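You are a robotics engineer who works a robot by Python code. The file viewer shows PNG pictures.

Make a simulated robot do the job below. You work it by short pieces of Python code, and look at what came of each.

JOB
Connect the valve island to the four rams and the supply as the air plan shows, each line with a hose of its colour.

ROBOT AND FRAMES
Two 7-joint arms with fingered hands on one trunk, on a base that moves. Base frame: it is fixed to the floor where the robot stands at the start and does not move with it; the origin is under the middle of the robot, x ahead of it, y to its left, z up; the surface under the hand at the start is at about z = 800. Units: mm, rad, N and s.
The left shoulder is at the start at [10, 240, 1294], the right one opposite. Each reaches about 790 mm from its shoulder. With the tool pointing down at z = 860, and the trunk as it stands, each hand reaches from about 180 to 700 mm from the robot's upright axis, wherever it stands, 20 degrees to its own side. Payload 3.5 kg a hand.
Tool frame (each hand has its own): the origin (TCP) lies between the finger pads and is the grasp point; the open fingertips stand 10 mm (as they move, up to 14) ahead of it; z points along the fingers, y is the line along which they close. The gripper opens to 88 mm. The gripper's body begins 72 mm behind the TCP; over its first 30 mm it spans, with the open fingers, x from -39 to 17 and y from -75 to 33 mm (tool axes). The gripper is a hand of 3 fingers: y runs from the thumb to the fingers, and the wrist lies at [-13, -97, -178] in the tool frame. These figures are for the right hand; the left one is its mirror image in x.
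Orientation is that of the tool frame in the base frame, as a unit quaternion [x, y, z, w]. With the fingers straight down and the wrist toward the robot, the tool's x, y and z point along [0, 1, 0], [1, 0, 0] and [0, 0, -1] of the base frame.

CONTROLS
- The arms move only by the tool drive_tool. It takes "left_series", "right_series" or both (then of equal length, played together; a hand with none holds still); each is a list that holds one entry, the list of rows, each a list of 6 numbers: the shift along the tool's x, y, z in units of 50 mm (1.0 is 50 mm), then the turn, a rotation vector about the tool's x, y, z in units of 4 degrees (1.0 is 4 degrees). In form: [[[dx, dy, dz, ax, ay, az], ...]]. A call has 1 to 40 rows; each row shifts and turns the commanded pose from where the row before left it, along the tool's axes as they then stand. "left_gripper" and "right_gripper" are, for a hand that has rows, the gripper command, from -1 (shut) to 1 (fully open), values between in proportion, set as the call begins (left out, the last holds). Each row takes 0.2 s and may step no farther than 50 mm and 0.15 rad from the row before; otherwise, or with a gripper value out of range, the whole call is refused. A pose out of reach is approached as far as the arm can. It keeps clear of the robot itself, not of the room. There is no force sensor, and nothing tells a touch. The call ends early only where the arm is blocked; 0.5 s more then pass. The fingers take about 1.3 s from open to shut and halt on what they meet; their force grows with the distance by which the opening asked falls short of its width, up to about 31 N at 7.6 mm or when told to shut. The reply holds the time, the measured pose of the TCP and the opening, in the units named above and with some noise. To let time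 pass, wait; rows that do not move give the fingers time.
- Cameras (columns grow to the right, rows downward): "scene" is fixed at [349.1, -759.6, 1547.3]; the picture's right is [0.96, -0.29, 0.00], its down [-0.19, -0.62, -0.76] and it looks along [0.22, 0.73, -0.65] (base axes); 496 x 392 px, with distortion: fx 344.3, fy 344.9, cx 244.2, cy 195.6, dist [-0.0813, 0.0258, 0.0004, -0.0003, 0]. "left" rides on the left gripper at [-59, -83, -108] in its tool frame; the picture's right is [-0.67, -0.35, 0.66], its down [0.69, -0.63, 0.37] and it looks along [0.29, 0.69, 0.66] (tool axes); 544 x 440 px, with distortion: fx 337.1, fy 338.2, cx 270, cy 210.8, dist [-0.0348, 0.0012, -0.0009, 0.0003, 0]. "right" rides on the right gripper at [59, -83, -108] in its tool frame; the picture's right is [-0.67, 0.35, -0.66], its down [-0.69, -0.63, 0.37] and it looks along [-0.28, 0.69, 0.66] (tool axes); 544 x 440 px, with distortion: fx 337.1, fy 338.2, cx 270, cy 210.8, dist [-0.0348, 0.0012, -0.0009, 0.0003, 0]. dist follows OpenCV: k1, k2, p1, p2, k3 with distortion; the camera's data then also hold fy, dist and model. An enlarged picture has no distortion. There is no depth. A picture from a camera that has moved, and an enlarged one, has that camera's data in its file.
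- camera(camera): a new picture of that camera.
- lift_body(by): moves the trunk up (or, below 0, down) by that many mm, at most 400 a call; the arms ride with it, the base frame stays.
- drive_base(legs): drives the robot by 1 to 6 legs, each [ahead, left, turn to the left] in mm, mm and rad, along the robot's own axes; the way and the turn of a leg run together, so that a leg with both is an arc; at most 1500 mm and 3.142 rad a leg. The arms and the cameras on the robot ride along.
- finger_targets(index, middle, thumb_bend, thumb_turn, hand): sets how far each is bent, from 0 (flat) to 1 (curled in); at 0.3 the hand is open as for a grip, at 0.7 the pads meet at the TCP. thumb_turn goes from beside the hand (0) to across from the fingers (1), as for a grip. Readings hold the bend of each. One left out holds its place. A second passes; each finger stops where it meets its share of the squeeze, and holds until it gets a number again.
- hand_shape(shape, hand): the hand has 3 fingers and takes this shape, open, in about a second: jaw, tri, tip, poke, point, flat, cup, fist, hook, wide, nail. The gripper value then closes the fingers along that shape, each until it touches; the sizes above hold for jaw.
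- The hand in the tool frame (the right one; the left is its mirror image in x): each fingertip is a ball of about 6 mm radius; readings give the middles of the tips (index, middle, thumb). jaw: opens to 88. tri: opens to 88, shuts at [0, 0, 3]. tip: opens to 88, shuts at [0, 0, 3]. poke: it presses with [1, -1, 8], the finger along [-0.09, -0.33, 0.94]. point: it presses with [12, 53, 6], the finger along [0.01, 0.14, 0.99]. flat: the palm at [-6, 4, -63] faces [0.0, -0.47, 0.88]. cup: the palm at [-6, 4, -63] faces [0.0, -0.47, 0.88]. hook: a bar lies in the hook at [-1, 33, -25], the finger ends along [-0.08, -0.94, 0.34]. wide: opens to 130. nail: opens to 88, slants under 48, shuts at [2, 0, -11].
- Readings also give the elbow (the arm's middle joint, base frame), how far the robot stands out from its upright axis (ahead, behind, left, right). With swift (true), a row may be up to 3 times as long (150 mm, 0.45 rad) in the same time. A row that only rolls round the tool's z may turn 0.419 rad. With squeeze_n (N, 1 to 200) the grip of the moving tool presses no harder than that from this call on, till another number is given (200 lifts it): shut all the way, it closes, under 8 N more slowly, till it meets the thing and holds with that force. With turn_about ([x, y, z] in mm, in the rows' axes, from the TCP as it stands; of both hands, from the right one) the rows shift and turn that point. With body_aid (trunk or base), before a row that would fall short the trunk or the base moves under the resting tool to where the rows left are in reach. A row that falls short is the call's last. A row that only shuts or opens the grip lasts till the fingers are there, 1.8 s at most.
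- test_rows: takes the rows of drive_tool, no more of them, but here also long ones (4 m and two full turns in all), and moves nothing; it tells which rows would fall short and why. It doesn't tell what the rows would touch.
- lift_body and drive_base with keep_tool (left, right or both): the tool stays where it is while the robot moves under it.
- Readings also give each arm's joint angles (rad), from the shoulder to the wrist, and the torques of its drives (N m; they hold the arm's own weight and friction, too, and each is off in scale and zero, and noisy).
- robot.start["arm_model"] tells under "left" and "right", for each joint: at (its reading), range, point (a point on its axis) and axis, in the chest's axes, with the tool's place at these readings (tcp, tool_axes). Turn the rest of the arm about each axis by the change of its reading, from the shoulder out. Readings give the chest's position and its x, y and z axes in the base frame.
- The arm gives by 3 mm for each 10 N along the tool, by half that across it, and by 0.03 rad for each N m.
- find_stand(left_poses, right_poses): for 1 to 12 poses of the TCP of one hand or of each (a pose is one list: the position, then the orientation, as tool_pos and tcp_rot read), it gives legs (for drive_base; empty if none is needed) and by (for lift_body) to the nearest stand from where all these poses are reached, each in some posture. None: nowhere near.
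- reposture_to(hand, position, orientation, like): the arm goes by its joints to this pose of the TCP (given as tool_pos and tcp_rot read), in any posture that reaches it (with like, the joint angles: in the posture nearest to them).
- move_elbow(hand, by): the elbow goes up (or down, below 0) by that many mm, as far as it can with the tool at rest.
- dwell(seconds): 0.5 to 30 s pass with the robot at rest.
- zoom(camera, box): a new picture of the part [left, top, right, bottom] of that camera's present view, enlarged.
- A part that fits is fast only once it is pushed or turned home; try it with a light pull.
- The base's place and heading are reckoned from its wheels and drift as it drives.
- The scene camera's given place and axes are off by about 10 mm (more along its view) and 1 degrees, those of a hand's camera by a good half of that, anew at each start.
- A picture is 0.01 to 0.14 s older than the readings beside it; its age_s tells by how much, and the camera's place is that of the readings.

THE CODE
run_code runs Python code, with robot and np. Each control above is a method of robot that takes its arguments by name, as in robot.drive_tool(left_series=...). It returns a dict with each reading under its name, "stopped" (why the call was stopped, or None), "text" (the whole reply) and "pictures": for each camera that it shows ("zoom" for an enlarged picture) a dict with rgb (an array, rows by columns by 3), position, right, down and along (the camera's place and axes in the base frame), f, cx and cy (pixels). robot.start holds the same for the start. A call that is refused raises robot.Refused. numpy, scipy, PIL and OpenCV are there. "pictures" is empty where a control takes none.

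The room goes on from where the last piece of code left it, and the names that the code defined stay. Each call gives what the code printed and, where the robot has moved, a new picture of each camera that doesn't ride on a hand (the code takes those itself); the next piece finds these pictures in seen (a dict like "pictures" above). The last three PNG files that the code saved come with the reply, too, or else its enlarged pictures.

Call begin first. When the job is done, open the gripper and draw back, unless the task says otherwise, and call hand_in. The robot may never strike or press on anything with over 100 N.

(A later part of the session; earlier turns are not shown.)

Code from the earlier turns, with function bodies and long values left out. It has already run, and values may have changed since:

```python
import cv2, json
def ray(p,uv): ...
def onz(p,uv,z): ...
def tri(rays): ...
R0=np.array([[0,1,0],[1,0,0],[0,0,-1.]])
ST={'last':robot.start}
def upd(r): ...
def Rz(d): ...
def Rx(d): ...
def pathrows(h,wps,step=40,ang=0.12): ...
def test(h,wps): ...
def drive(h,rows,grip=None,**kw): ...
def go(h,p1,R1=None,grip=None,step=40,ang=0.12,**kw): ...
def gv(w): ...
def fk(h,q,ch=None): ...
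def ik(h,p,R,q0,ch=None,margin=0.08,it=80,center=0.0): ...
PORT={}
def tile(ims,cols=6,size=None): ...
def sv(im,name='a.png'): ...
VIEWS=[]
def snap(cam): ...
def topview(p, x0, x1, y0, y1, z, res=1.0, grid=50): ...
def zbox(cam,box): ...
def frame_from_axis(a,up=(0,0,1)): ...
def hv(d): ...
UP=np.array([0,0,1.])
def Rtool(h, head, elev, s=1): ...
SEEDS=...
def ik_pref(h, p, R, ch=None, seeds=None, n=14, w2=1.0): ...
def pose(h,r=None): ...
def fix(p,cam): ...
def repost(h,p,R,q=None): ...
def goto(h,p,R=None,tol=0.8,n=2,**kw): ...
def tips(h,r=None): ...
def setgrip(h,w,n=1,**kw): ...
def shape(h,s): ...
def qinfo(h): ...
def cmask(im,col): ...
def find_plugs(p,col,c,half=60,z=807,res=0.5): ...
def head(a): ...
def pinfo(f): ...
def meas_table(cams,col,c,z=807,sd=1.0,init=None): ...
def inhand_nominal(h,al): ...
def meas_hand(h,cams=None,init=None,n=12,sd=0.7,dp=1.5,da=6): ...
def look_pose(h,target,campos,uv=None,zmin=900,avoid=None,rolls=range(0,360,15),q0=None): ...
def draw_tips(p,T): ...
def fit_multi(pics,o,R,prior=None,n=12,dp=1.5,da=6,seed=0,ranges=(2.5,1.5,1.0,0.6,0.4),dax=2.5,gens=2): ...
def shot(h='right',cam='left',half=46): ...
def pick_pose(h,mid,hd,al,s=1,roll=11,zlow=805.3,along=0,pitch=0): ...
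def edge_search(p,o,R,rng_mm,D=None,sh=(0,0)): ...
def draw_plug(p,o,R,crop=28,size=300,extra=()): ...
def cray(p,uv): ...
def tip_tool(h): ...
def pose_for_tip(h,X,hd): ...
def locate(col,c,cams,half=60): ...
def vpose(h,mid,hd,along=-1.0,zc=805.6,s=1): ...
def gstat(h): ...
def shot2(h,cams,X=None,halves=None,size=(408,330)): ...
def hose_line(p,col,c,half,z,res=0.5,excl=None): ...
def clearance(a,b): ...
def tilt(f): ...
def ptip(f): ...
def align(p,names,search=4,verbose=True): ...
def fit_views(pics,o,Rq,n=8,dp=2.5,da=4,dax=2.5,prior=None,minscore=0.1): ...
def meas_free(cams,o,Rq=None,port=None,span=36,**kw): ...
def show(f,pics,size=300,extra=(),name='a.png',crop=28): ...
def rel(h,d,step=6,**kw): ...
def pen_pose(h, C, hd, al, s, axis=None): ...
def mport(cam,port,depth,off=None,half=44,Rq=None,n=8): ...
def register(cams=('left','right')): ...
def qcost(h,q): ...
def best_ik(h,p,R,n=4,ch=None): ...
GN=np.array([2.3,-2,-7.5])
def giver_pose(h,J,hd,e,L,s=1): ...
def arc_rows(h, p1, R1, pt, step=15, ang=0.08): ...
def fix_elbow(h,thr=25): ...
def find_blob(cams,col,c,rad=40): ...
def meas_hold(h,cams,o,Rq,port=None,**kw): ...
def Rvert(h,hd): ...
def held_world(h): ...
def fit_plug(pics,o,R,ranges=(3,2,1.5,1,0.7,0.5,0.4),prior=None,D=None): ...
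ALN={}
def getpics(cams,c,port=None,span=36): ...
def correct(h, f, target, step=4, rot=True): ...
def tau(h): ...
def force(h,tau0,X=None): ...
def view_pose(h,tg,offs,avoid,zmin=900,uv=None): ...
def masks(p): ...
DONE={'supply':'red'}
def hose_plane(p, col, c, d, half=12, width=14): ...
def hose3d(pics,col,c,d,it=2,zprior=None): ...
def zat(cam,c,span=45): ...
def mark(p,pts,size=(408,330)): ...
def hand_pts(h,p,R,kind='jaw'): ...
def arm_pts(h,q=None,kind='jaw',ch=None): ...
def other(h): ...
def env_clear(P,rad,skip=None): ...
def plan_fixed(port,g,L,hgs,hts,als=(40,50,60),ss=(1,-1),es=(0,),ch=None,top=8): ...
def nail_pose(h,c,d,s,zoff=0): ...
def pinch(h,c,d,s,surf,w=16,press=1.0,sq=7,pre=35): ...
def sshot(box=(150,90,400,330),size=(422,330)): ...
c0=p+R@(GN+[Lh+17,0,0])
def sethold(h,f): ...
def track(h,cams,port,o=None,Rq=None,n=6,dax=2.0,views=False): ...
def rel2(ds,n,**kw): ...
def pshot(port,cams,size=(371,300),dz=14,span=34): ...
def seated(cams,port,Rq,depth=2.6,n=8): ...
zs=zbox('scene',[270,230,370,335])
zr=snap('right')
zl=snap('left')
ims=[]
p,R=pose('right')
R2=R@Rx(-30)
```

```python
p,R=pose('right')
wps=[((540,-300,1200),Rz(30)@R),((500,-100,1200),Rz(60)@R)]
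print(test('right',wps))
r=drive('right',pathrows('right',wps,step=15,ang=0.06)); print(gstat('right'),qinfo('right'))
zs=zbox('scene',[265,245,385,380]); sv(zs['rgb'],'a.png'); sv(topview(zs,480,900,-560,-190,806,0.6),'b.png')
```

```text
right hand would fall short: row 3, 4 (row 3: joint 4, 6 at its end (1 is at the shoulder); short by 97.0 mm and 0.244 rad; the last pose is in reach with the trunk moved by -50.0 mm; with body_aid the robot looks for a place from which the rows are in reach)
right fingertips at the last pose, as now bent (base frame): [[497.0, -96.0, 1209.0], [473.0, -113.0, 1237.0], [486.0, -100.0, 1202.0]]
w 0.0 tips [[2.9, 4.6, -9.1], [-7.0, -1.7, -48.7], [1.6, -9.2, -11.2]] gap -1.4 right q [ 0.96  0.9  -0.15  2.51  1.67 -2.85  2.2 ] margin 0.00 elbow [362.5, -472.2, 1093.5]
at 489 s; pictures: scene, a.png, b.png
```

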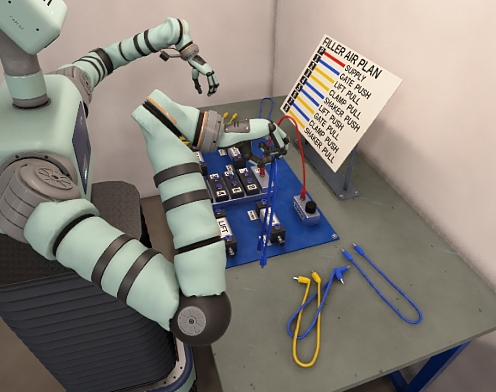

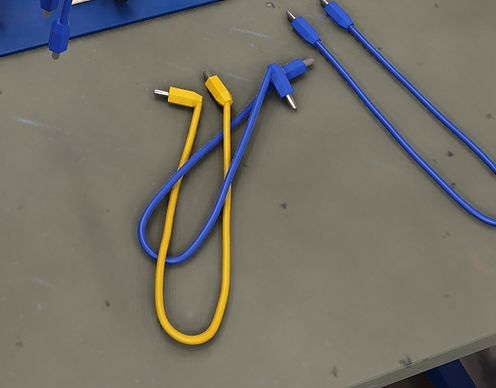

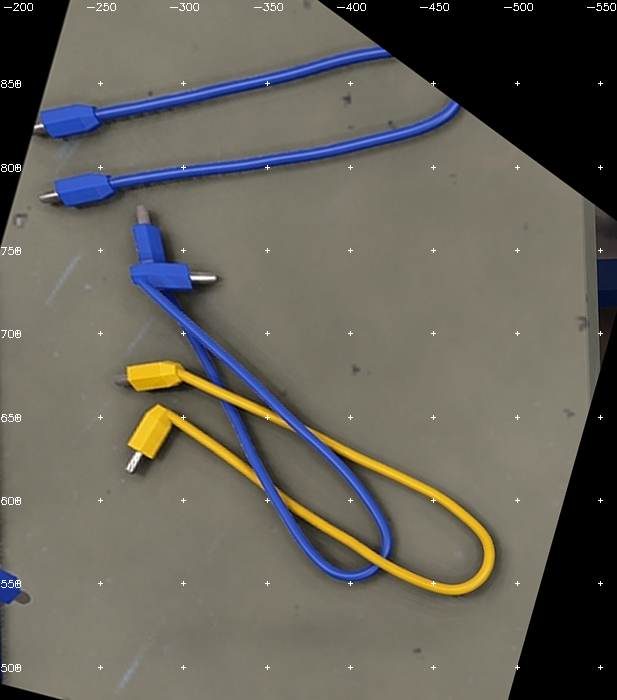

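```python
def path(h,wps,step=25,ang=0.1,force_=False,**kw):
    t=test(h,wps).split('\n')[0]
    if not t.startswith('every') and not force_: raise RuntimeError(t)
    return drive(h,pathrows(h,wps,step,ang),**kw)
p,R=pose('right'); print(p,R[:,2],R[:,1])
r=upd(robot.lift_body(by=130)); print(r['stopped'],r['chest position'],pose('right')[0],pose('left')[0])
Rc=Rz(10)@R0@Rx(-25)
for P_ in [(520,-200,1190),(520,-50,1190),(520,100,1190),(520,200,1190)]: print(P_,best_ik('right',np.array(P_,float),Rc))
print(test('right',[((540,-150,1190),Rc)]).split('\n')[0])
```

```text
[ 541.374 -293.026 1199.6  ] [ 0.562 -0.141 -0.815] [ 0.79  -0.198  0.58 ]
None [63.9, -39.2, 1311.0] [ 540.275 -290.426 1327.7  ] [ 520.632  327.479 1189.4  ]
(520, -200, 1190) None
(520, -50, 1190) (np.float64(0.589709640873676), array([ 0.794,  0.243, -0.695,  2.241,  0.801, -2.303,  1.651]), array([ 345.324, -303.16 , 1117.303]))
(520, 100, 1190) (np.float64(0.4667418463645158), array([ 1.213,  0.044, -1.007,  1.787,  0.877, -2.252,  2.041]), array([ 394.383, -207.589, 1208.408]))
(520, 200, 1190) (np.float64(0.7677914190536772), array([ 1.44 , -0.201, -1.065,  1.337,  0.819, -2.024,  2.034]), array([ 375.191, -122.801, 1256.389]))
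every row is in reach
at 492 s; pictures: scene
```

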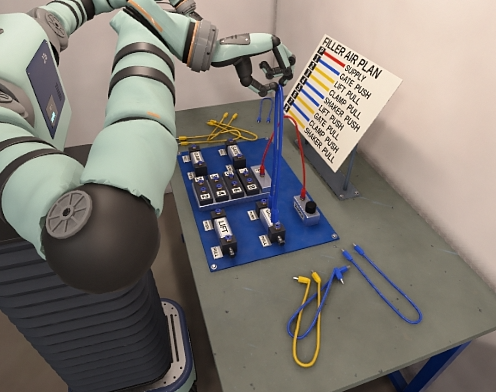

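```python
r=path('right',[((530,-30,1200),Rc)],step=15,ang=0.06); print(gstat('right'),qinfo('right'),r['stands out'])
ps0=fix(robot.start['pictures']['scene'],'scene')
print('wall foot',onz(ps0,(115,203),0),onz(ps0,(165,193),0))
print('table far corner',onz(ps0,(283,96),800),onz(ps0,(155,114),800))
v=VIEWS[0]; pv=dict(fix(v['pic'],'right'))
print('sign corner',tri([ray(ps0,(281,109)),ray(pv,(264,5))]))
v=VIEWS[9]; pv=dict(fix(v['pic'],'right')); print('sign corner',tri([ray(ps0,(335,172)),ray(pv,(838-544,86))]))
sv(snap('scene')['rgb'])
```

```text
w 0.0 tips [[2.9, 4.6, -9.1], [-7.0, -1.7, -48.7], [1.6, -9.2, -11.2]] gap -1.4 right q [ 1.23  0.55 -1.03  2.19  1.1  -2.18  2.12] margin 0.32 elbow [405.7, -349.8, 1254.2] [481.0, 255.0, 597.0, 373.0]
wall foot [ -26.982 1140.76     0.   ] [ 312.121 1152.791    0.   ]
table far corner [975.76  761.209 800.   ] [345.695 745.072 800.   ]
sign corner (array([814.554, 380.398, 934.992]), [np.float64(0.48907811495284653), np.float64(0.48907811495273273)])
sign corner (array([820.869, -48.393, 944.146]), [np.float64(0.6617707899671281), np.float64(0.6617707899673161)])
at 498 s; pictures: scene, a.png
```

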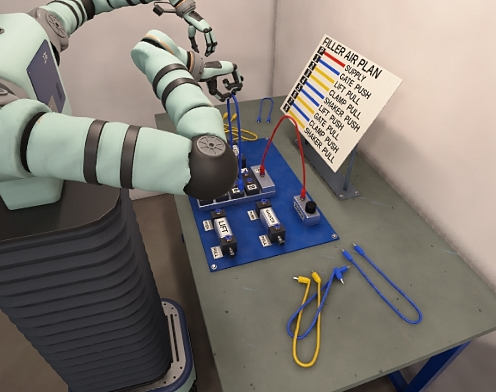

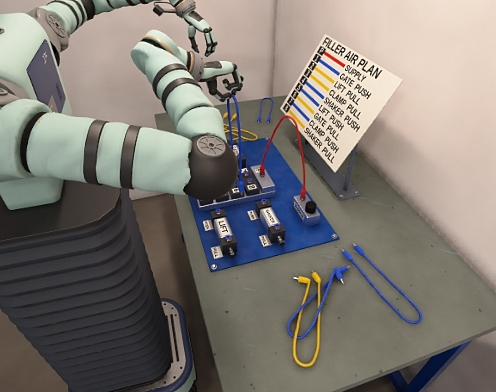

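```python
r=upd(robot.drive_base(legs=[[-5,420,0]])); print(r['stopped'],r['robot x, y, heading'],gstat('right'))
r=path('left',[((520,720,1060),Rz(-25)@R0@Rx(15))]); fix_elbow('left'); print(qinfo('left'),r['stands out'])
register()
v1=zat('left',(600,560,806),230); sv(topview(v1,350,900,380,760,806,0.6,grid=50),'a.png')
```

```text
None [83.3, 374.8, 0.005] w 0.0 tips [[2.9, 4.6, -9.1], [-7.0, -1.7, -48.7], [1.6, -9.2, -11.2]] gap -1.4
left q [ 0.64  1.31 -0.65  1.85  1.74 -1.41  0.58] margin 0.66 elbow [227.3, 886.1, 1266.6] [496.0, 256.0, 583.0, 373.0]
left 0 ; right 0 ; drift {'d': array([ 1.374, -0.928,  0.   ]), 'th': np.float64(-0.014541824061706194)} rms 0.0
at 504 s; pictures: scene, a.png
```

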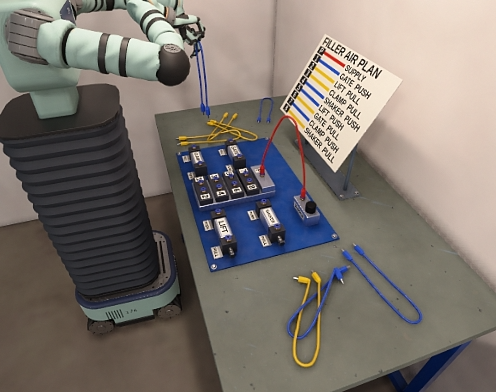

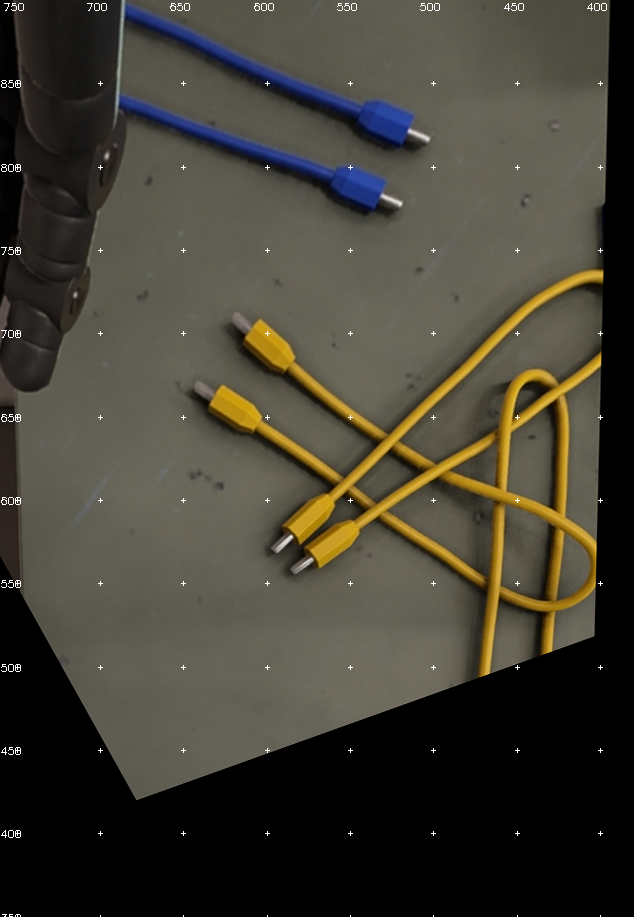

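```python
port='gate_push'
def tposes(port,t,hts,als=(30,45),ss=(-1,1),s_grip=22,avoid=None,top=6,ch=None):
    out=[]
    for ht in hts:
        for al in als:
            for s in ss:
                p,R=pen_pose(t,PORT[port]+[0,0,s_grip+3],ht,al,s); b=best_ik(t,p,R,ch=ch)
                if b:
                    A=arm_pts(t,b[1],ch=ch); out.append((ht,al,s,round(float(b[0]),2),round(env_clear(A[0][1:]-[0,0,3],A[1][1:],port)),None if avoid is None else round(clearance(A,avoid))))
    return out
r=upd(robot.lift_body(by=-50,keep_tool='both')); print(r['stopped'],r['chest position'])
for yaw in (-55,-40,-25):
    Rc=Rz(yaw)@R0@Rx(-25); b=best_ik('right',np.array([595,222,1150.]),Rc); print(yaw,b and (b[0].round(2),b[1].round(2),b[2].round()))
Rc=Rz(-30)@R0@Rx(-25); b=best_ik('right',np.array([595,222,1150.]),Rc)
print(tposes(port,'left',range(-160,-59,20),ss=(-1,),avoid=arm_pts('right',b[1],'nail')))
```

```text
None [67.3, 376.7, 1261.6]
-55 (np.float64(1.12), array([ 0.81, -0.28, -0.15,  1.73, -0.31, -2.39,  1.6 ]), array([ 315.,  254., 1064.]))
-40 (np.float64(0.79), array([ 0.74, -0.13, -0.25,  1.92, -0.01, -2.39,  1.5 ]), array([ 318.,  210., 1046.]))
-25 (np.float64(0.6), array([ 0.71,  0.06, -0.3 ,  2.07,  0.33, -2.38,  1.46]), array([ 323.,  154., 1040.]))
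[(-120, 30, -1, 0.61, 35, 113), (-120, 45, -1, 0.74, 32, 129), (-100, 30, -1, 0.52, 35, 103), (-100, 45, -1, 0.67, 32, 124), (-80, 30, -1, 0.48, 35, 85), (-80, 45, -1, 0.57, 32, 119), (-60, 30, -1, 0.67, 34, 51), (-60, 45, -1, 0.65, 31, 69)]
at 506 s; pictures: scene
```

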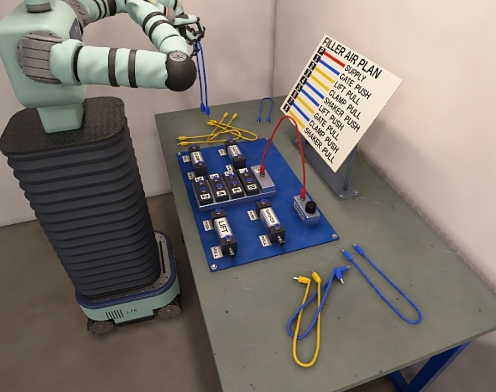

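```python
r=upd(robot.drive_base(legs=[[3,-190,0]])); print(r['stopped'],r['robot x, y, heading'],gstat('right'))
Rc=Rz(-25)@R0@Rx(-25)
r=path('right',[((600,215,1195),Rc)],step=12,ang=0.05); print(qinfo('right'))
print(tposes(port,'left',range(-140,-59,20),ss=(-1,),avoid=arm_pts('right',kind='nail')))
shape('left','jaw')
pl_,Rl=pen_pose('left',PORT[port]+[0,0,33],-115,40,-1); pre=pl_-hv(-115)*70+[0,0,25]
r=path('left',[(pre+[0,30,80],Rl),(pre,Rl)],grip=gv(24)); fix_elbow('left'); print(qinfo('left')); upd(robot.dwell(seconds=1.5))
register()
sv(tile([snap('left')['rgb'],snap('right')['rgb'],zat('scene',(590,215,930),130)['rgb']],3))
```

```text
None [87.4, 189.9, 0.005] w 0.0 tips [[2.9, 4.6, -9.1], [-7.0, -1.7, -48.7], [1.6, -9.2, -11.2]] gap -1.4
right q [ 1.8   0.38 -1.39  1.65  1.75 -2.49  2.9 ] margin 0.10 elbow [425.8, -20.3, 1343.3]
[(-140, 30, -1, 0.19, 34, 157), (-140, 45, -1, 0.57, 32, 129), (-120, 30, -1, 0.18, 35, 157), (-120, 45, -1, 0.21, 32, 177), (-100, 30, -1, 0.2, 35, 148), (-100, 45, -1, 0.26, 32, 172), (-80, 30, -1, 0.18, 35, 140), (-80, 45, -1, 0.32, 32, 168), (-60, 30, -1, 0.18, 34, 134), (-60, 45, -1, 0.25, 32, 166)]
left q [ 0.75  0.55 -0.61  1.12  1.85 -1.05  0.22] margin 0.95 elbow [332.9, 543.6, 1086.2]
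left 1 [ 2.7 -2.3]; right 0 ; drift {'d': array([-1.346,  1.378,  0.   ]), 'th': np.float64(-0.014541824061706194)} rms 0.0
at 518 s; pictures: scene, a.png
```

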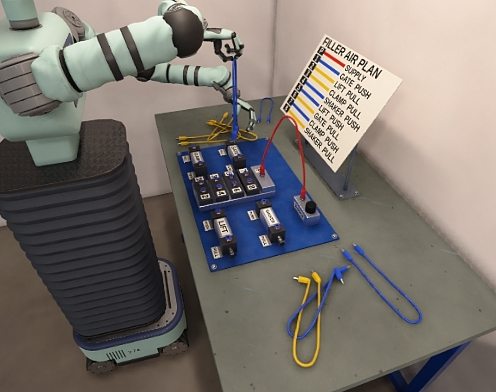

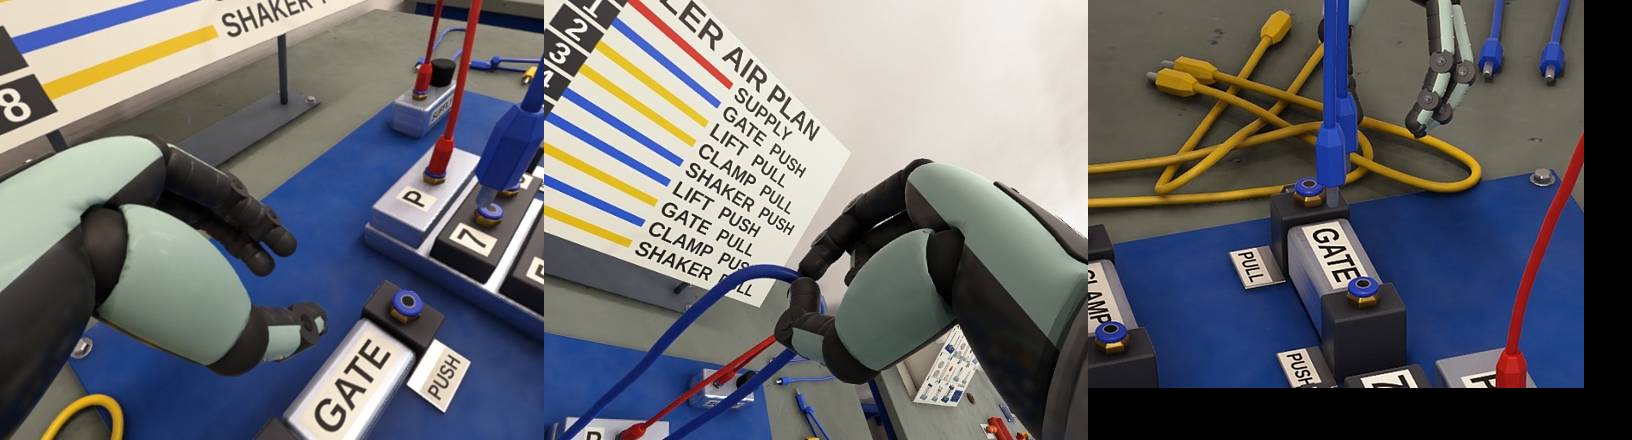

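```python
Rc=Rz(-50)@R0@Rx(-25); print(best_ik('right',np.array([600,205,1190.]),Rc))
r=upd(robot.move_elbow(hand='right',by=-170)); print(qinfo('right'))
r=path('right',[((600,205,1190),Rc)],step=8,ang=0.04); upd(robot.dwell(seconds=2)); print(qinfo('right'))
vl=zat('left',(600,225,925),70); vs=zat('scene',(600,225,925),70)
sv(tile([vl['rgb'],vs['rgb']],2))
```

```text
(np.float64(1.2589361980037332), array([ 2.302,  0.094, -2.07 ,  1.25 ,  2.309, -2.002,  2.893]), array([ 356.532,   96.954, 1435.035]))
right q [ 1.63  0.33 -1.18  1.65  1.82 -2.85  3.02] margin -0.02 elbow [432.9, -15.5, 1290.5]
right q [ 2.19  0.16 -1.9   1.27  2.26 -2.22  3.02] margin -0.02 elbow [374.5, 74.5, 1417.4]
at 524 s; pictures: scene, a.png
```

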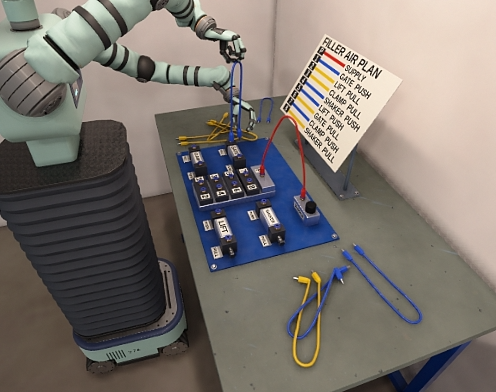

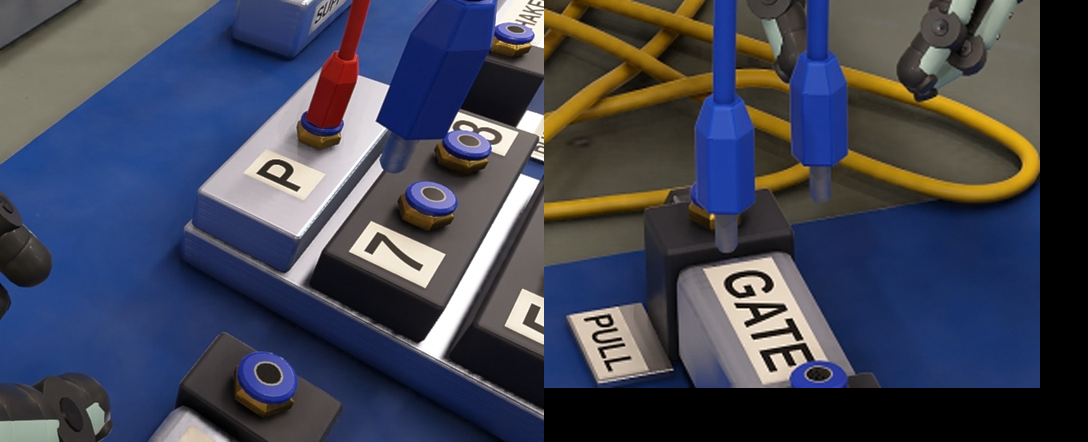

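```python
tp,e=tri([ray(vl,(394,170)),ray(vs,(277,202))]); print(tp,e)
p,R=pose('right'); R2=Rz(12)@R; r=path('right',[(tp+Rz(12)@(p-tp)+[0,0,-25],R2)],step=8,ang=0.03); upd(robot.dwell(seconds=2)); print(qinfo('right'))
cams=['left','scene']
f,pics=meas_free(cams,tp+[0,0,13.8-25],port=port,dp=3); show(f,pics)
```

```text
[604.813 211.903 929.047] [np.float64(0.3855746603106284), np.float64(0.3855746603103099)]
right q [ 2.13  0.26 -1.85  1.48  1.98 -2.09  2.96] margin 0.04 elbow [392.8, 42.7, 1415.3]
left aligned [ 0. -0.  0.]; scene aligned [-0.1  0.2  0.2]; 
 shoulder [604.7 213.1 919.3] tilt [ 0.3 -1.2] score [0.5  0.37] shift 0.0 tip-port [ -4.1 -19.6  46.5]
at 528 s; pictures: scene, a.png
```

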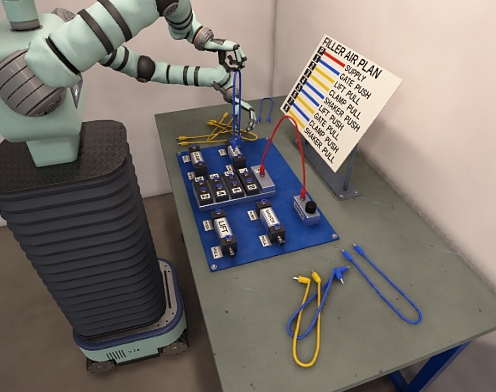

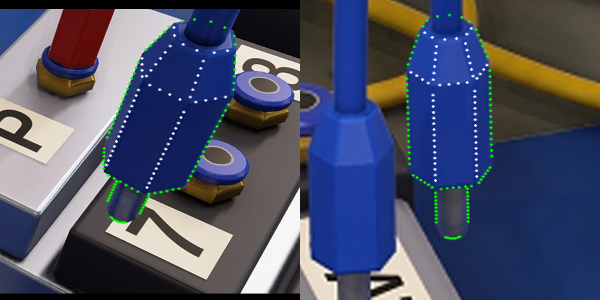

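```python
def look(g,cams,port,o,Rq,views=True,**kw):
    ALN['moving']=g; pics=getpics(cams,o-4*Rq[:,2],port)
    f=fit_views(pics,o,Rq,n=5,**kw) if views else fit_multi(pics,o,Rq,n=6,dp=1.0,da=3,dax=2,gens=2,ranges=(2,1.2,0.7,0.4))
    print('tip-port %s tilt %s score %s shift %.1f'%((ptip(f)-PORT[port]).round(1),tilt(f),f[2].round(2),np.abs(f[3]).max())); return f,pics
def hover(g,cams,port,f,hs=(12,2.5),wait=1.0,tol=0.8,maxit=3,minscore=0.2):
    for i,h_ in enumerate(list(hs)+[hs[-1]]*maxit):
        d=PORT[port]+[0,0,h_]-ptip(f)
        if i>=len(hs) and np.linalg.norm(d[:2])<tol and abs(d[2])<1.5: break
        rel(g,d,step=4); upd(robot.dwell(seconds=wait))
        f,pics=look(g,cams,port,f[0]+d,f[1])
        if np.sort(f[2])[-2]<minscore: print('weak fit'); return f,pics,False
    return f,pics,np.linalg.norm((PORT[port]-ptip(f))[:2])<1.5
def seat(g,cams,port,f,extra=1.0):
    d=PORT[port]+[0,0,-2.7-extra]-ptip(f); rel(g,[d[0],d[1],0]); rel(g,[0,0,d[2]],step=1.5); upd(robot.dwell(seconds=0.5))
    return look(g,cams,port,PORT[port]+[0,0,11.2],f[1])
f,pics,ok=hover('right',cams,port,f); ims=[draw_plug(p,f[0],f[1],extra=[PORT[port]]) for p in pics]
if ok: f,pics=seat('right',cams,port,f); ims+=[draw_plug(p,f[0],f[1],extra=[PORT[port]]) for p in pics]
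sv(tile(ims,4))
```

```text
left aligned [ 0. -0.  0.]; scene aligned [-0.1  0.2  0.2]; tip-port [-0.1 -1.9 11.2] tilt [ 0.4 -2.4] score [0.41 0.35] shift 0.0
scene aligned [-0.2  0.2  0.2]; tip-port [-0.3  1.4  2.7] tilt [ 0.3 -1.7] score [0.42 0.35] shift 0.0
tip-port [-0.2  1.1  2. ] tilt [ 0.2 -1.3] score [0.41 0.36] shift 0.1
tip-port [0.1 0.2 2.6] tilt [ 0.1 -1.4] score [0.42 0.36] shift 0.1
tip-port [-0.1  0.6 -2. ] tilt [ 0.3 -0.6] score [0.42 0.33] shift 0.0
at 539 s; pictures: scene, a.png
```

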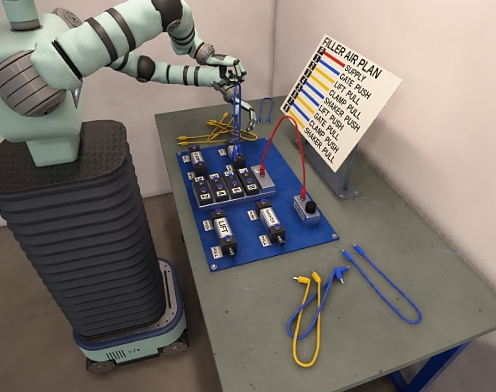

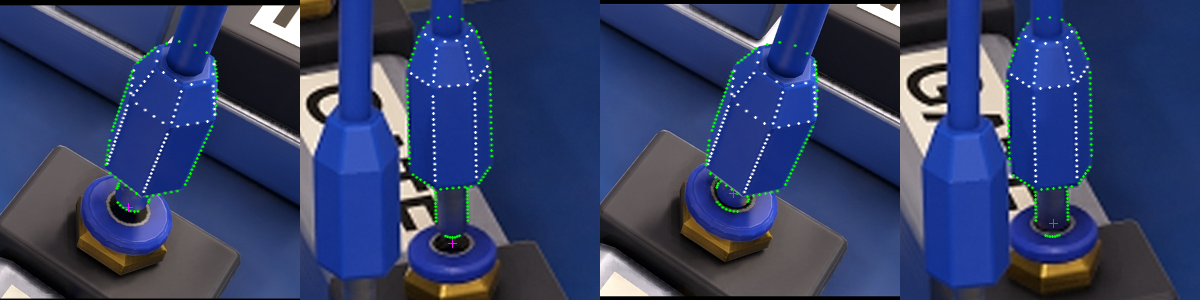

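```python
def tgrip(t,port,f,ht,al,s=-1,sg=19,w=24,back=25,cams=()):
    C=PORT[port]+[0,0,11.2+sg]; Cn=f[0]-sg*f[1][:,2]; C[:2]=(C[:2]+Cn[:2])/2
    p,R=pen_pose(t,C,ht,al,s)
    path(t,[(p-hv(ht)*back+[0,0,4],R)],step=15,grip=gv(w)); goto(t,p-hv(ht)*back*0.6+[0,0,2],R,step=8,n=1); goto(t,p,R,step=6,tol=0.7); print('tips',(tips(t)-C).round(1).tolist())
    setgrip(t,7,n=3,squeeze_n=16); print(gstat(t))
def push(t,g,port,f,gfollow=2.2,fmax=22):
    sh=f[1][:,2]*33; sh[2]=0; sh=np.clip(sh,-4,4) if np.linalg.norm(sh)>1.2 else sh*0
    t0=tau(t); z0=pose(t)[0]; ST['t0']=t0; ST['z0']=z0
    ds=lambda a,b:{t:a,g:b} if g else {t:a}
    rel2(ds(sh+[0,0,-1],sh*0.5+[0,0,-0.5]),2)
    for k in range(7):
        rel2(ds([0,0,-4],[0,0,-gfollow*(k<5)]),2); F=force(t,t0); dz=(pose(t)[0]-z0)[2]; print('%.1f mm %.1f N'%(dz,F[2]),end='; ')
        if F[2]>fmax or dz<-14.5: break
    print(gstat(t))
def finish(t,port,cams,Rq,w=24,back=50):
    rel(t,[0,0,15],step=2.5); F=force(t,ST['t0']); print('pull %.1f N at %.1f'%(F[2],(pose(t)[0]-ST['z0'])[2]))
    rel(t,[0,0,-4],step=2.5); setgrip(t,w,n=3); p,R=pose(t); go(t,p-R[:,2]*back+[0,0,5],step=12)
    return seated(cams,port,frame_from_axis((0,0,-1),Rq[:,1]),depth=13.8)
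rel('right',[0,0,-1]); ims=[]
tgrip('left',port,f,-120,40)
f,pics=seated(['scene','left'],port,f[1]); show(f,pics)
```

```text
tips [[13.0, -13.4, 3.7], [18.6, -2.9, -5.7], [-16.1, 9.3, 0.9]]
w 9.5 tips [[-5.1, 9.3, 2.7], [8.9, 9.7, 2.8], [-0.1, -9.9, 2.2]] gap 7.4
tip-port [ 0.2  0.9 -3.1] tilt [ 0.9 -1.7] score [0.26 0.16]
at 544 s; pictures: scene, a.png
```

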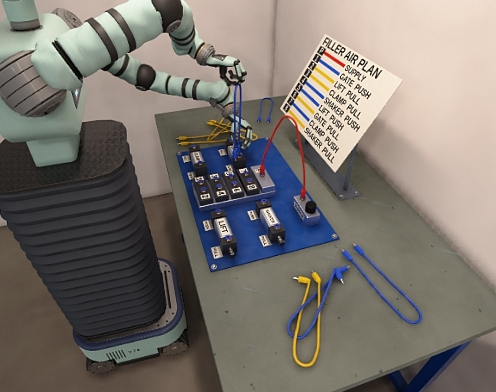

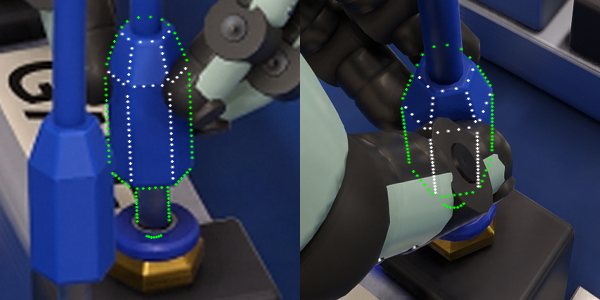

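```python
push('left','right',port,f)
f,pics=finish('left',port,['scene','left'],f[1]); show(f,pics)
```

```text
-5.3 mm 4.4 N; -8.1 mm 6.2 N; -10.0 mm 10.0 N; -15.1 mm 11.3 N; w 10.2 tips [[-4.9, 9.0, 3.1], [10.1, 7.9, 3.0], [-1.8, -11.1, 3.0]] gap 7.5
pull -1.7 N at -4.8
tip-port [  0.5   2.  -12. ] tilt [1.1 1.6] score [0.25 0.25]
at 554 s; pictures: scene, a.png
```

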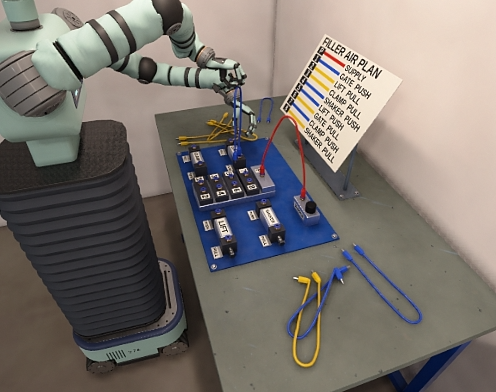

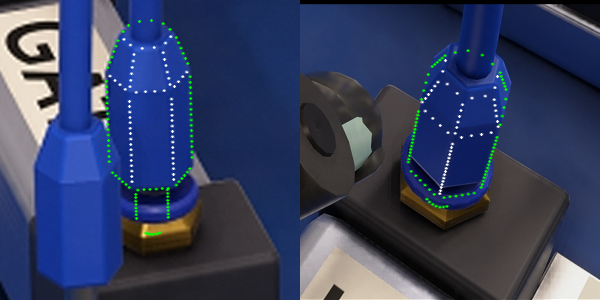

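```python
def tgrip(t,port,f,ht,al,s=-1,sg=19,w=24,back=25,depth=2.6):
    C=PORT[port]+[0,0,13.8-depth+sg]
    if f is not None: Cn=f[0]-sg*f[1][:,2]; C[:2]=(C[:2]+Cn[:2])/2
    p,R=pen_pose(t,C,ht,al,s)
    path(t,[(p-hv(ht)*back+[0,0,4],R)],step=15,grip=gv(w)); goto(t,p-hv(ht)*back*0.6+[0,0,2],R,step=8,n=1); goto(t,p,R,step=6,tol=0.7); print('tips',(tips(t)-C).round(1).tolist())
    setgrip(t,6,n=3,squeeze_n=20); print(gstat(t))
def push(t,g,port,f,gfollow=2.2,fmax=19,left=11.2,n=8):
    sh=np.zeros(3)
    if f is not None: sh=f[1][:,2]*33; sh[2]=0; sh=np.clip(sh,-4,4) if np.linalg.norm(sh)>1.2 else sh*0
    t0=tau(t); z0=pose(t)[0]; ST['t0']=t0; ST['z0']=z0; gd=0
    ds=lambda a,b:{t:a,g:b} if g else {t:a}
    rel2(ds(sh+[0,0,-1],sh*0.5+[0,0,-0.5]),2)
    for k in range(n):
        gs=gfollow if gd<left-1 else 0; gd+=gs
        rel2(ds([0,0,-4],[0,0,-gs]),2); F=force(t,t0); dz=(pose(t)[0]-z0)[2]; print('%.1f mm %.1f N'%(dz,F[2]),end='; ')
        if F[2]>fmax or dz<-left-9: break
    print(gstat(t))
def pulltest(t):
    F=force(t,ST['t0'])[2]; rel(t,[0,0,max(F,0)*0.55],step=2.5); z1=pose(t)[0][2]; rel(t,[0,0,7],step=2.5); F=force(t,ST['t0']); print('pull %.1f N, moved %.1f'%(F[2],pose(t)[0][2]-z1)); return F[2]
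def finish(t,port,cams,Rq,w=24,back=50):
    rel(t,[0,0,-4],step=2.5); setgrip(t,w,n=3); p,R=pose(t); go(t,p-R[:,2]*back+[0,0,5],step=12)
    return seated(cams,port,frame_from_axis((0,0,-1),Rq[:,1]),depth=13.8)
ims=[]
tgrip('left',port,None,-120,40,depth=11,sg=21); push('left','right',port,None,left=3); pshot(port,['scene'],span=26)
pulltest('left'); pshot(port,['scene'],span=26)
f,pics=finish('left',port,['scene','left'],f[1]); pshot(port,['scene','left'],span=26); sv(tile(ims,4))
```

```text
tips [[13.8, -13.7, 2.6], [18.5, -3.5, -6.6], [-16.4, 7.7, -0.9]]
w 8.6 tips [[-4.8, 9.3, 2.8], [9.3, 9.2, 3.2], [-0.3, -10.2, 2.8]] gap 7.4
-2.1 mm 8.2 N; -2.2 mm 11.6 N; -5.9 mm 12.8 N; -9.1 mm 17.2 N; -13.3 mm 15.8 N; w 9.9 tips [[-6.0, 10.4, 3.4], [8.9, 8.7, 2.4], [-3.5, -9.9, 1.5]] gap 7.5
pull -8.4 N, moved 5.3
tip-port [ -0.2   0.8 -13.9] tilt [-2.   1.5] score [0.25 0.41]
at 573 s; pictures: scene, a.png
```

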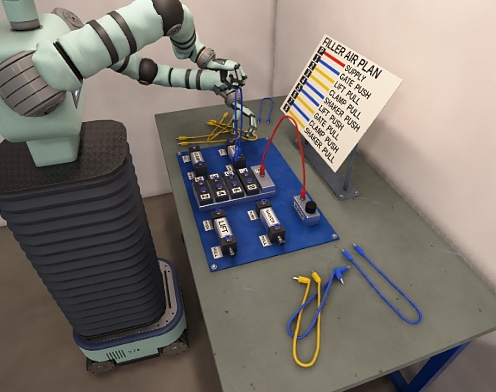

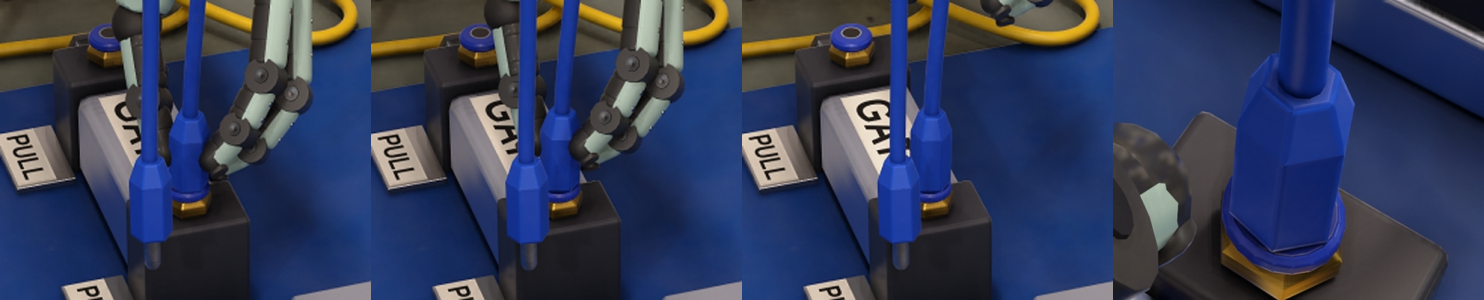

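```python
DONE['gate_push']='blue'
p,R=pose('left'); r=path('left',[(p+[-10,60,50],R)])
p,R=pose('right'); r=path('right',[(p+[-58,-5,-7],Rz(8)@R)],step=6,ang=0.03); print(qinfo('right'))
def airpinch_pose(h,c,d,hd,s):
    # d: direction along the hose toward the plug; fingers heading about hd
    d=np.array(d,float)/np.linalg.norm(d); sx=1 if h=='right' else -1; x=d*s*sx; z=hv(hd)-d*(d@hv(hd)); z/=np.linalg.norm(z); R=np.array([x,np.cross(z,x),z]).T
    return np.array(c,float)-R@np.array([2.2*sx,0,-7.8]),R
c0=np.array([525,193,975.])
for hd in (-20,-40,-60,-80):
    for s in (-1,1):
        p,R=airpinch_pose('left',c0,-UP,hd,s); b=best_ik('left',p,R)
        if b: A=arm_pts('left',b[1],'nail'); print(hd,s,b[0].round(2),b[1].round(2),b[2].round(),round(env_clear(*A)),round(clearance(A,arm_pts('right',kind='nail'))))
print('at port 1'); 
for hd in (-40,-60,-80,-100):
  for e in (0,25):
    R=Rtool('left',hd,e,1); p=PORT['p1']+[0,0,41+85]-R@(GN*[-1,1,1]); b=best_ik('left',p,R)
    if b: A=arm_pts('left',b[1],'nail'); print(hd,e,b[0].round(2),b[2].round(),round(env_clear(*A)),[x for x in tposes('p1','right',(40,70,100),als=(40,),ss=(-1,),avoid=A)])
sv(tile([snap('left')['rgb'],zat('scene',(540,195,960),150)['rgb']],2))
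```

```text
Traceback (most recent call last):
  File "code111", line 4, in <module>
    p,R=pose('right'); r=path('right',[(p+[-58,-5,-7],Rz(8)@R)],step=6,ang=0.03); print(qinfo('right'))
                         ~~~~^^^^^^^^^^^^^^^^^^^^^^^^^^^^^^^^^^^^^^^^^^^^^^^^^^^
  File "code100", line 4, in path
    if not t.startswith('every') and not force_: raise RuntimeError(t)
                                                 ^^^^^^^^^^^^^^^^^^^^^
RuntimeError: right hand would fall short: row 1 (row 1: the arm would meet the robot's body; short by 23.0 mm and 0.052 rad; another posture of the arm reaches the last pose; with body_aid the robot looks for a place from which the rows are in reach)
at 574 s; pictures: scene
```

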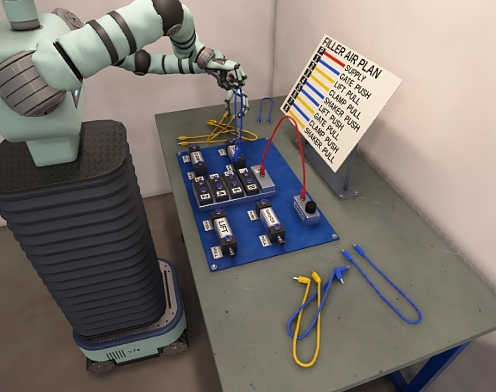

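```python
print(qinfo('right')); p,R=pose('right')
for dy in (0,10,20,30):
    S=ik_pref('right',p,Rz(dy)@R,n=10,seeds=[SEEDS[0],[1.0,0.0,-0.5,1.6,0.5,-2.5,2]]); print(dy,[(round(float(s[0]),2),s[1].round(2).tolist(),round(s[2][2])) for s in S[:2]])
r=path('right',[(p,Rz(20)@R)],ang=0.03); r=upd(robot.move_elbow(hand='right',by=-200)); print(qinfo('right'),gstat('right'))
```

```text
right q [ 2.02  0.12 -1.9   1.35  1.9  -2.04  2.98] margin 0.02 elbow [399.1, 70.9, 1364.3]
0 [(1.21, [1.01, -0.26, -0.59, 1.31, 0.31, -2.58, 2.22], 1103), (1.21, [1.01, -0.25, -0.59, 1.31, 0.33, -2.58, 2.23], 1104)]
10 [(0.83, [0.98, -0.14, -0.68, 1.47, 0.41, -2.48, 2.1], 1095), (0.83, [1.02, -0.1, -0.73, 1.48, 0.53, -2.54, 2.2], 1102)]
20 [(0.52, [1.2, 0.18, -1.01, 1.62, 0.97, -2.48, 2.41], 1155), (0.53, [1.02, 0.03, -0.81, 1.61, 0.61, -2.41, 2.09], 1105)]
30 [(0.3, [1.13, 0.24, -0.97, 1.73, 0.8, -2.24, 2.12], 1142), (0.33, [1.05, 0.17, -0.87, 1.73, 0.67, -2.23, 1.98], 1116)]
right q [ 1.23  0.21 -1.05  1.64  1.04 -2.51  2.46] margin 0.35 elbow [410.2, -23.1, 1164.9] w 0.0 tips [[3.0, 5.0, -9.4], [-7.0, -1.7, -48.7], [1.6, -9.2, -11.2]] gap -1.2
at 578 s; pictures: scene
```

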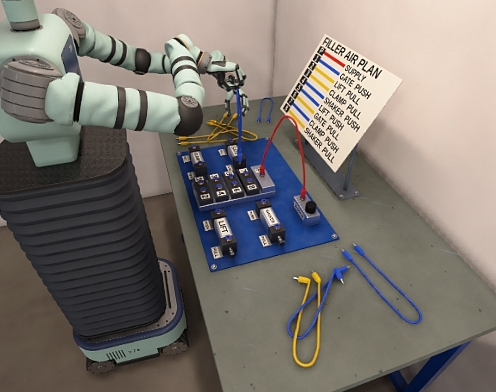

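```python
p,R=pose('right'); r=path('right',[(p+[-66,6,-8],R)],step=6,ang=0.03); print(qinfo('right'))
def airpinch_pose(h,c,d,hd,s):
    d=np.array(d,float)/np.linalg.norm(d); sx=1 if h=='right' else -1; x=d*s*sx; z=hv(hd)-d*(d@hv(hd)); z/=np.linalg.norm(z); R=np.array([x,np.cross(z,x),z]).T
    return np.array(c,float)-R@np.array([2.2*sx,0,-7.8]),R
c0=np.array([528,195,975.])
for hd in (-20,-40,-60,-80):
    for s in (-1,1):
        p,R=airpinch_pose('left',c0,-UP,hd,s); b=best_ik('left',p,R)
        if b: A=arm_pts('left',b[1],'nail'); print(hd,s,b[0].round(2),b[1].round(2),b[2].round(),round(env_clear(*A)),round(clearance(A,arm_pts('right',kind='nail'))))
print('at port 1'); 
for hd in (-40,-60,-80,-100):
  for e in (0,25):
    R=Rtool('left',hd,e,1); p=PORT['p1']+[0,0,41+85]-R@(GN*[-1,1,1]); b=best_ik('left',p,R)
    if b: A=arm_pts('left',b[1],'nail'); print(hd,e,b[0].round(2),b[2].round(),round(env_clear(*A)),[x for x in tposes('p1','right',(40,70,100),als=(40,),ss=(-1,),avoid=A)])
sv(tile([snap('left')['rgb'],zat('scene',(540,195,960),150)['rgb']],2))
```

```text
right q [ 0.94 -0.   -0.9   1.82  0.92 -2.89  2.48] margin -0.03 elbow [353.9, 13.9, 1082.7]
-20 -1 0.71 [ 0.96  0.2  -1.7   1.56  0.6  -2.68 -1.63] [ 357.  425. 1075.] 71 45
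-20 1 0.3 [ 1.05  0.77 -1.75  1.84 -1.13 -0.85  1.12] [ 362.  577. 1153.] 41 83
-40 -1 0.27 [ 1.06  0.38 -1.87  1.74  0.19 -2.2  -1.87] [ 379.  471. 1110.] 77 63
-40 1 0.58 [ 0.23  0.26 -0.37  1.64  2.06 -1.06 -2.68] [197. 493. 977.] 46 80
-60 -1 0.21 [ 1.11  0.55 -1.94  1.8  -0.28 -1.69 -2.01] [ 383.  518. 1139.] 74 79
-60 1 0.52 [ 0.42  0.23 -0.29  1.35  2.36 -1.61 -2.59] [254. 480. 997.] 56 80
-80 -1 0.21 [ 1.1   0.7  -1.89  1.74 -0.83 -1.17 -1.97] [ 374.  556. 1153.] 61 70
-80 1 0.93 [ 0.69  0.22 -0.36  0.94  2.72 -2.12 -2.51] [ 323.  460. 1041.] 43 84
at port 1
-40 0 0.59 [ 358.  407. 1076.] 108 [(40, 40, -1, 0.47, 20, -37), (70, 40, -1, 0.36, 25, -5), (100, 40, -1, 0.29, 23, 10)]
-40 25 0.63 [ 376.  412. 1100.] 118 [(40, 40, -1, 0.47, 20, -47), (70, 40, -1, 0.36, 25, -20), (100, 40, -1, 0.29, 23, 4)]
-60 0 0.33 [ 384.  450. 1114.] 104 [(40, 40, -1, 0.47, 20, -13), (70, 40, -1, 0.36, 25, 6), (100, 40, -1, 0.29, 23, 24)]
-60 25 0.43 [ 405.  453. 1154.] 118 [(40, 40, -1, 0.47, 20, -34), (70, 40, -1, 0.36, 25, 0), (100, 40, -1, 0.29, 23, 18)]
-80 0 0.28 [ 392.  495. 1142.] 100 [(40, 40, -1, 0.47, 20, 5), (70, 40, -1, 0.36, 25, 16), (100, 40, -1, 0.29, 23, 37)]
-80 25 0.51 [151. 471. 964.] 118 [(40, 40, -1, 0.47, 20, -6), (70, 40, -1, 0.36, 25, 10), (100, 40, -1, 0.29, 23, 36)]
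-100 0 0.29 [ 385.  530. 1151.] 80 [(40, 40, -1, 0.47, 20, 10), (70, 40, -1, 0.36, 25, 32), (100, 40, -1, 0.29, 23, 35)]
-100 25 0.42 [187. 489. 974.] 117 [(40, 40, -1, 0.47, 20, 4), (70, 40, -1, 0.36, 25, 27), (100, 40, -1, 0.29, 23, 38)]
at 583 s; pictures: scene, a.png
```

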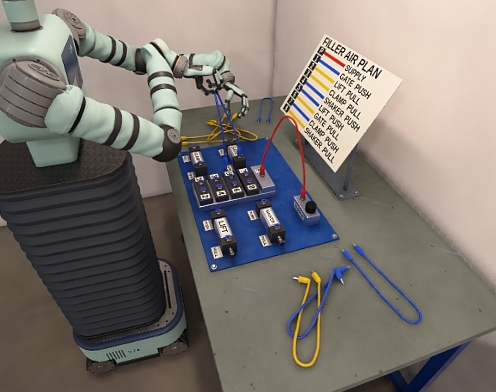

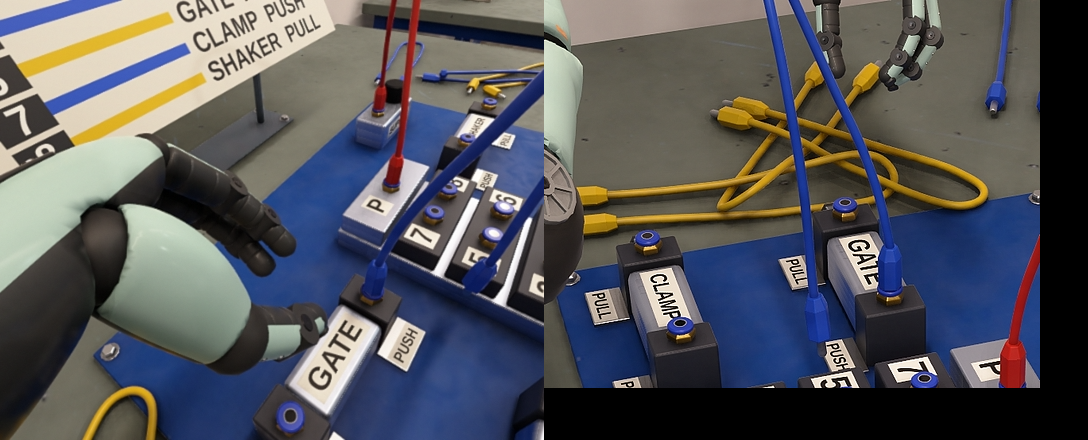

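```python
vl=zat('left',(545,195,880),60); vs=zat('scene',(545,195,900),80)
pl_=snap('left'); print(tri([ray(pl_,(487,267)),ray(zat('scene',(540,195,960),150),(814-544,296))]))
shape('left','nail'); setgrip('left',20,n=1)
c0=np.array([545,195,952.]); p,R=airpinch_pose('left',c0,-UP,-70,-1); pre=p-R[:,2]*60
r=path('left',[(pre+[0,40,20],R),(pre,R)],step=20); fix_elbow('left'); print(qinfo('left'))
vl=zat('left',c0,60); vs=zat('scene',c0,60)
c,d=hose3d([vl,vs],'blue',c0,-UP) if False else (c0,-UP)
sv(tile([mark(vl,[c0]),mark(vs,[c0])],2))
```

```text
(array([549.076, 190.26 , 888.956]), [np.float64(0.24989601352517105), np.float64(0.24989601352521168)])
left q [ 0.01  0.33 -0.5   1.74  2.12 -0.06 -0.24] margin 0.73 elbow [124.3, 514.0, 972.9]
at 591 s; pictures: scene, a.png
```

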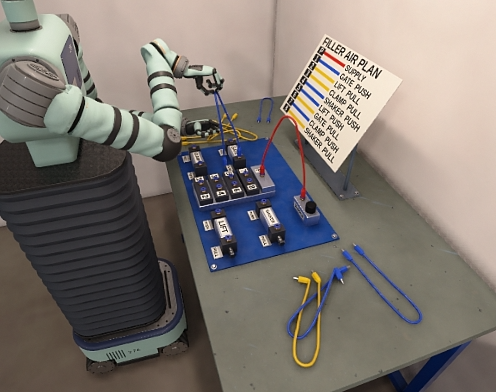

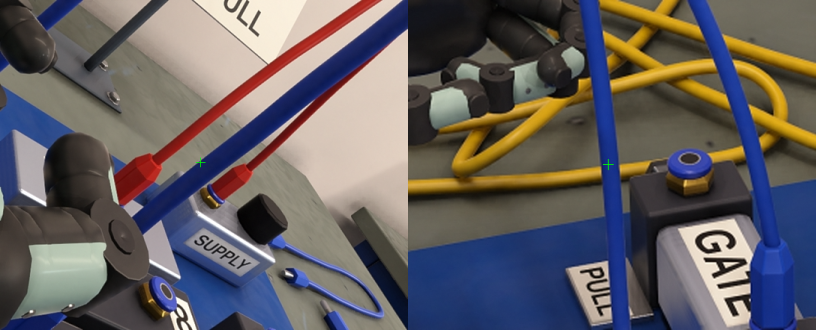

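```python
r=upd(robot.move_elbow(hand='left',by=120)); print(qinfo('left'))
def hose3d(pics,col,c,d,it=2,zprior=None):
    c=np.array(c,float); d=np.array(d,float)/np.linalg.norm(d); c0=c.copy(); F=frame_from_axis(d,(0.01,0.013,1))
    for i in range(it):
        pl=[x for x in (hose_plane(p,col,c,d) for p in pics) if x]
        N=np.array([x[0] for x in pl]); b=np.array([x[1] for x in pl])
        A=[N,d[None],0.02*np.eye(3)]; bb=[b,[d@c],0.02*c0]
        if zprior is not None: A.append(UP[None]*0.2); bb.append([0.2*zprior])
        c=np.linalg.lstsq(np.vstack(A),np.concatenate(bb),rcond=None)[0]
        dn=np.linalg.svd(np.vstack([N,0.1*F[:,0],0.1*F[:,1]]))[2][-1]; d=dn*np.sign(dn@d)
    print('hose at',c.round(1),'head %.1f pitch %.1f'%(head(d),np.degrees(np.arcsin(d[2]))),'views',[x[2] for x in pl],'sv %.2f'%(np.linalg.svd(N)[1][1] if len(pl)>1 else 0))
    return c,d
c0=np.array([545,190,960.]); vl=zat('left',c0,50); vs=zat('scene',c0,50)
c,d=hose3d([vl,vs],'blue',c0,-UP)
sv(tile([mark(vl,[c,c+20*d]),mark(vs,[c,c+20*d])],2))
```

```text
left q [ 0.01  0.33 -0.5   1.74  2.11 -0.07 -0.24] margin 0.73 elbow [125.1, 515.1, 973.2]
hose at [544.5 191.7 960. ] head -24.3 pitch -87.3 views [12, 13] sv 0.64
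at 591 s; pictures: scene, a.png
```

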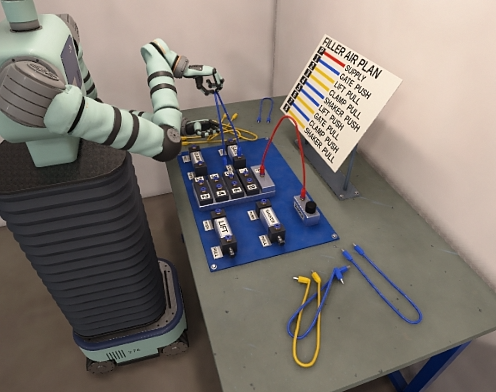

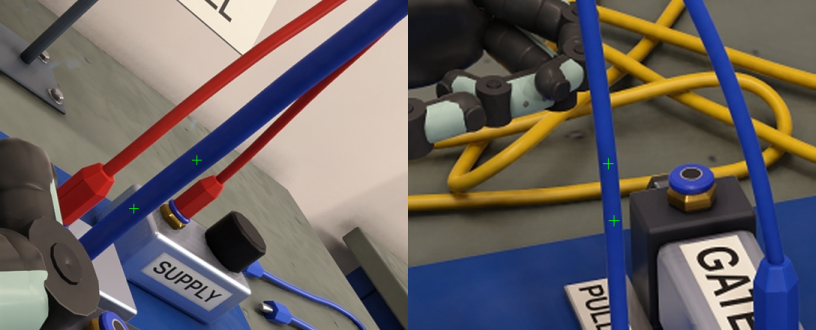

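```python
pg,Rg=airpinch_pose('left',c,d,-70,-1); b=best_ik('left',pg,Rg); print(b)
far=pg-Rg[:,2]*230+[30,0,80]; q,ok=ik('left',far,Rg,b[1]); print(ok,q.round(2),fk('left',q)[2][3].round(),clearance(arm_pts('left',q,'nail'),arm_pts('right',kind='nail')))
path('left',[(far,Rg)]); r=repost('left',far,Rg,q); print(qinfo('left'))
path('left',[(pg-Rg[:,2]*40,Rg)],step=20); goto('left',pg-Rg[:,2]*40,Rg); print(qinfo('left'))
vl=zat('left',c,40); vs=zat('scene',c,40); c,d=hose3d([vl,vs],'blue',c,d)
sv(tile([mark(vl,[c,c+20*d]),mark(vs,[c,c+20*d])],2))
```

```text
(np.float64(0.18984838655389183), array([ 1.089,  0.568, -1.941,  1.637, -0.602, -1.428, -1.934]), array([ 379.8  ,  523.712, 1136.269]))
True [ 1.19  1.26 -2.18  2.03 -1.   -1.42 -1.63] [ 297.  677. 1253.] 123.64399569586499
left q [ 1.14  1.29 -2.11  2.04 -1.03 -1.37 -1.66] margin 0.46 elbow [287.8, 681.4, 1247.7]
left q [ 1.02  0.7  -1.91  1.72 -0.71 -1.4  -1.96] margin 0.66 elbow [361.7, 561.9, 1133.1]
hose at [544.9 193.3 960. ] head -27.8 pitch -87.1 views [13, 13] sv 0.68
at 601 s; pictures: scene, a.png
```

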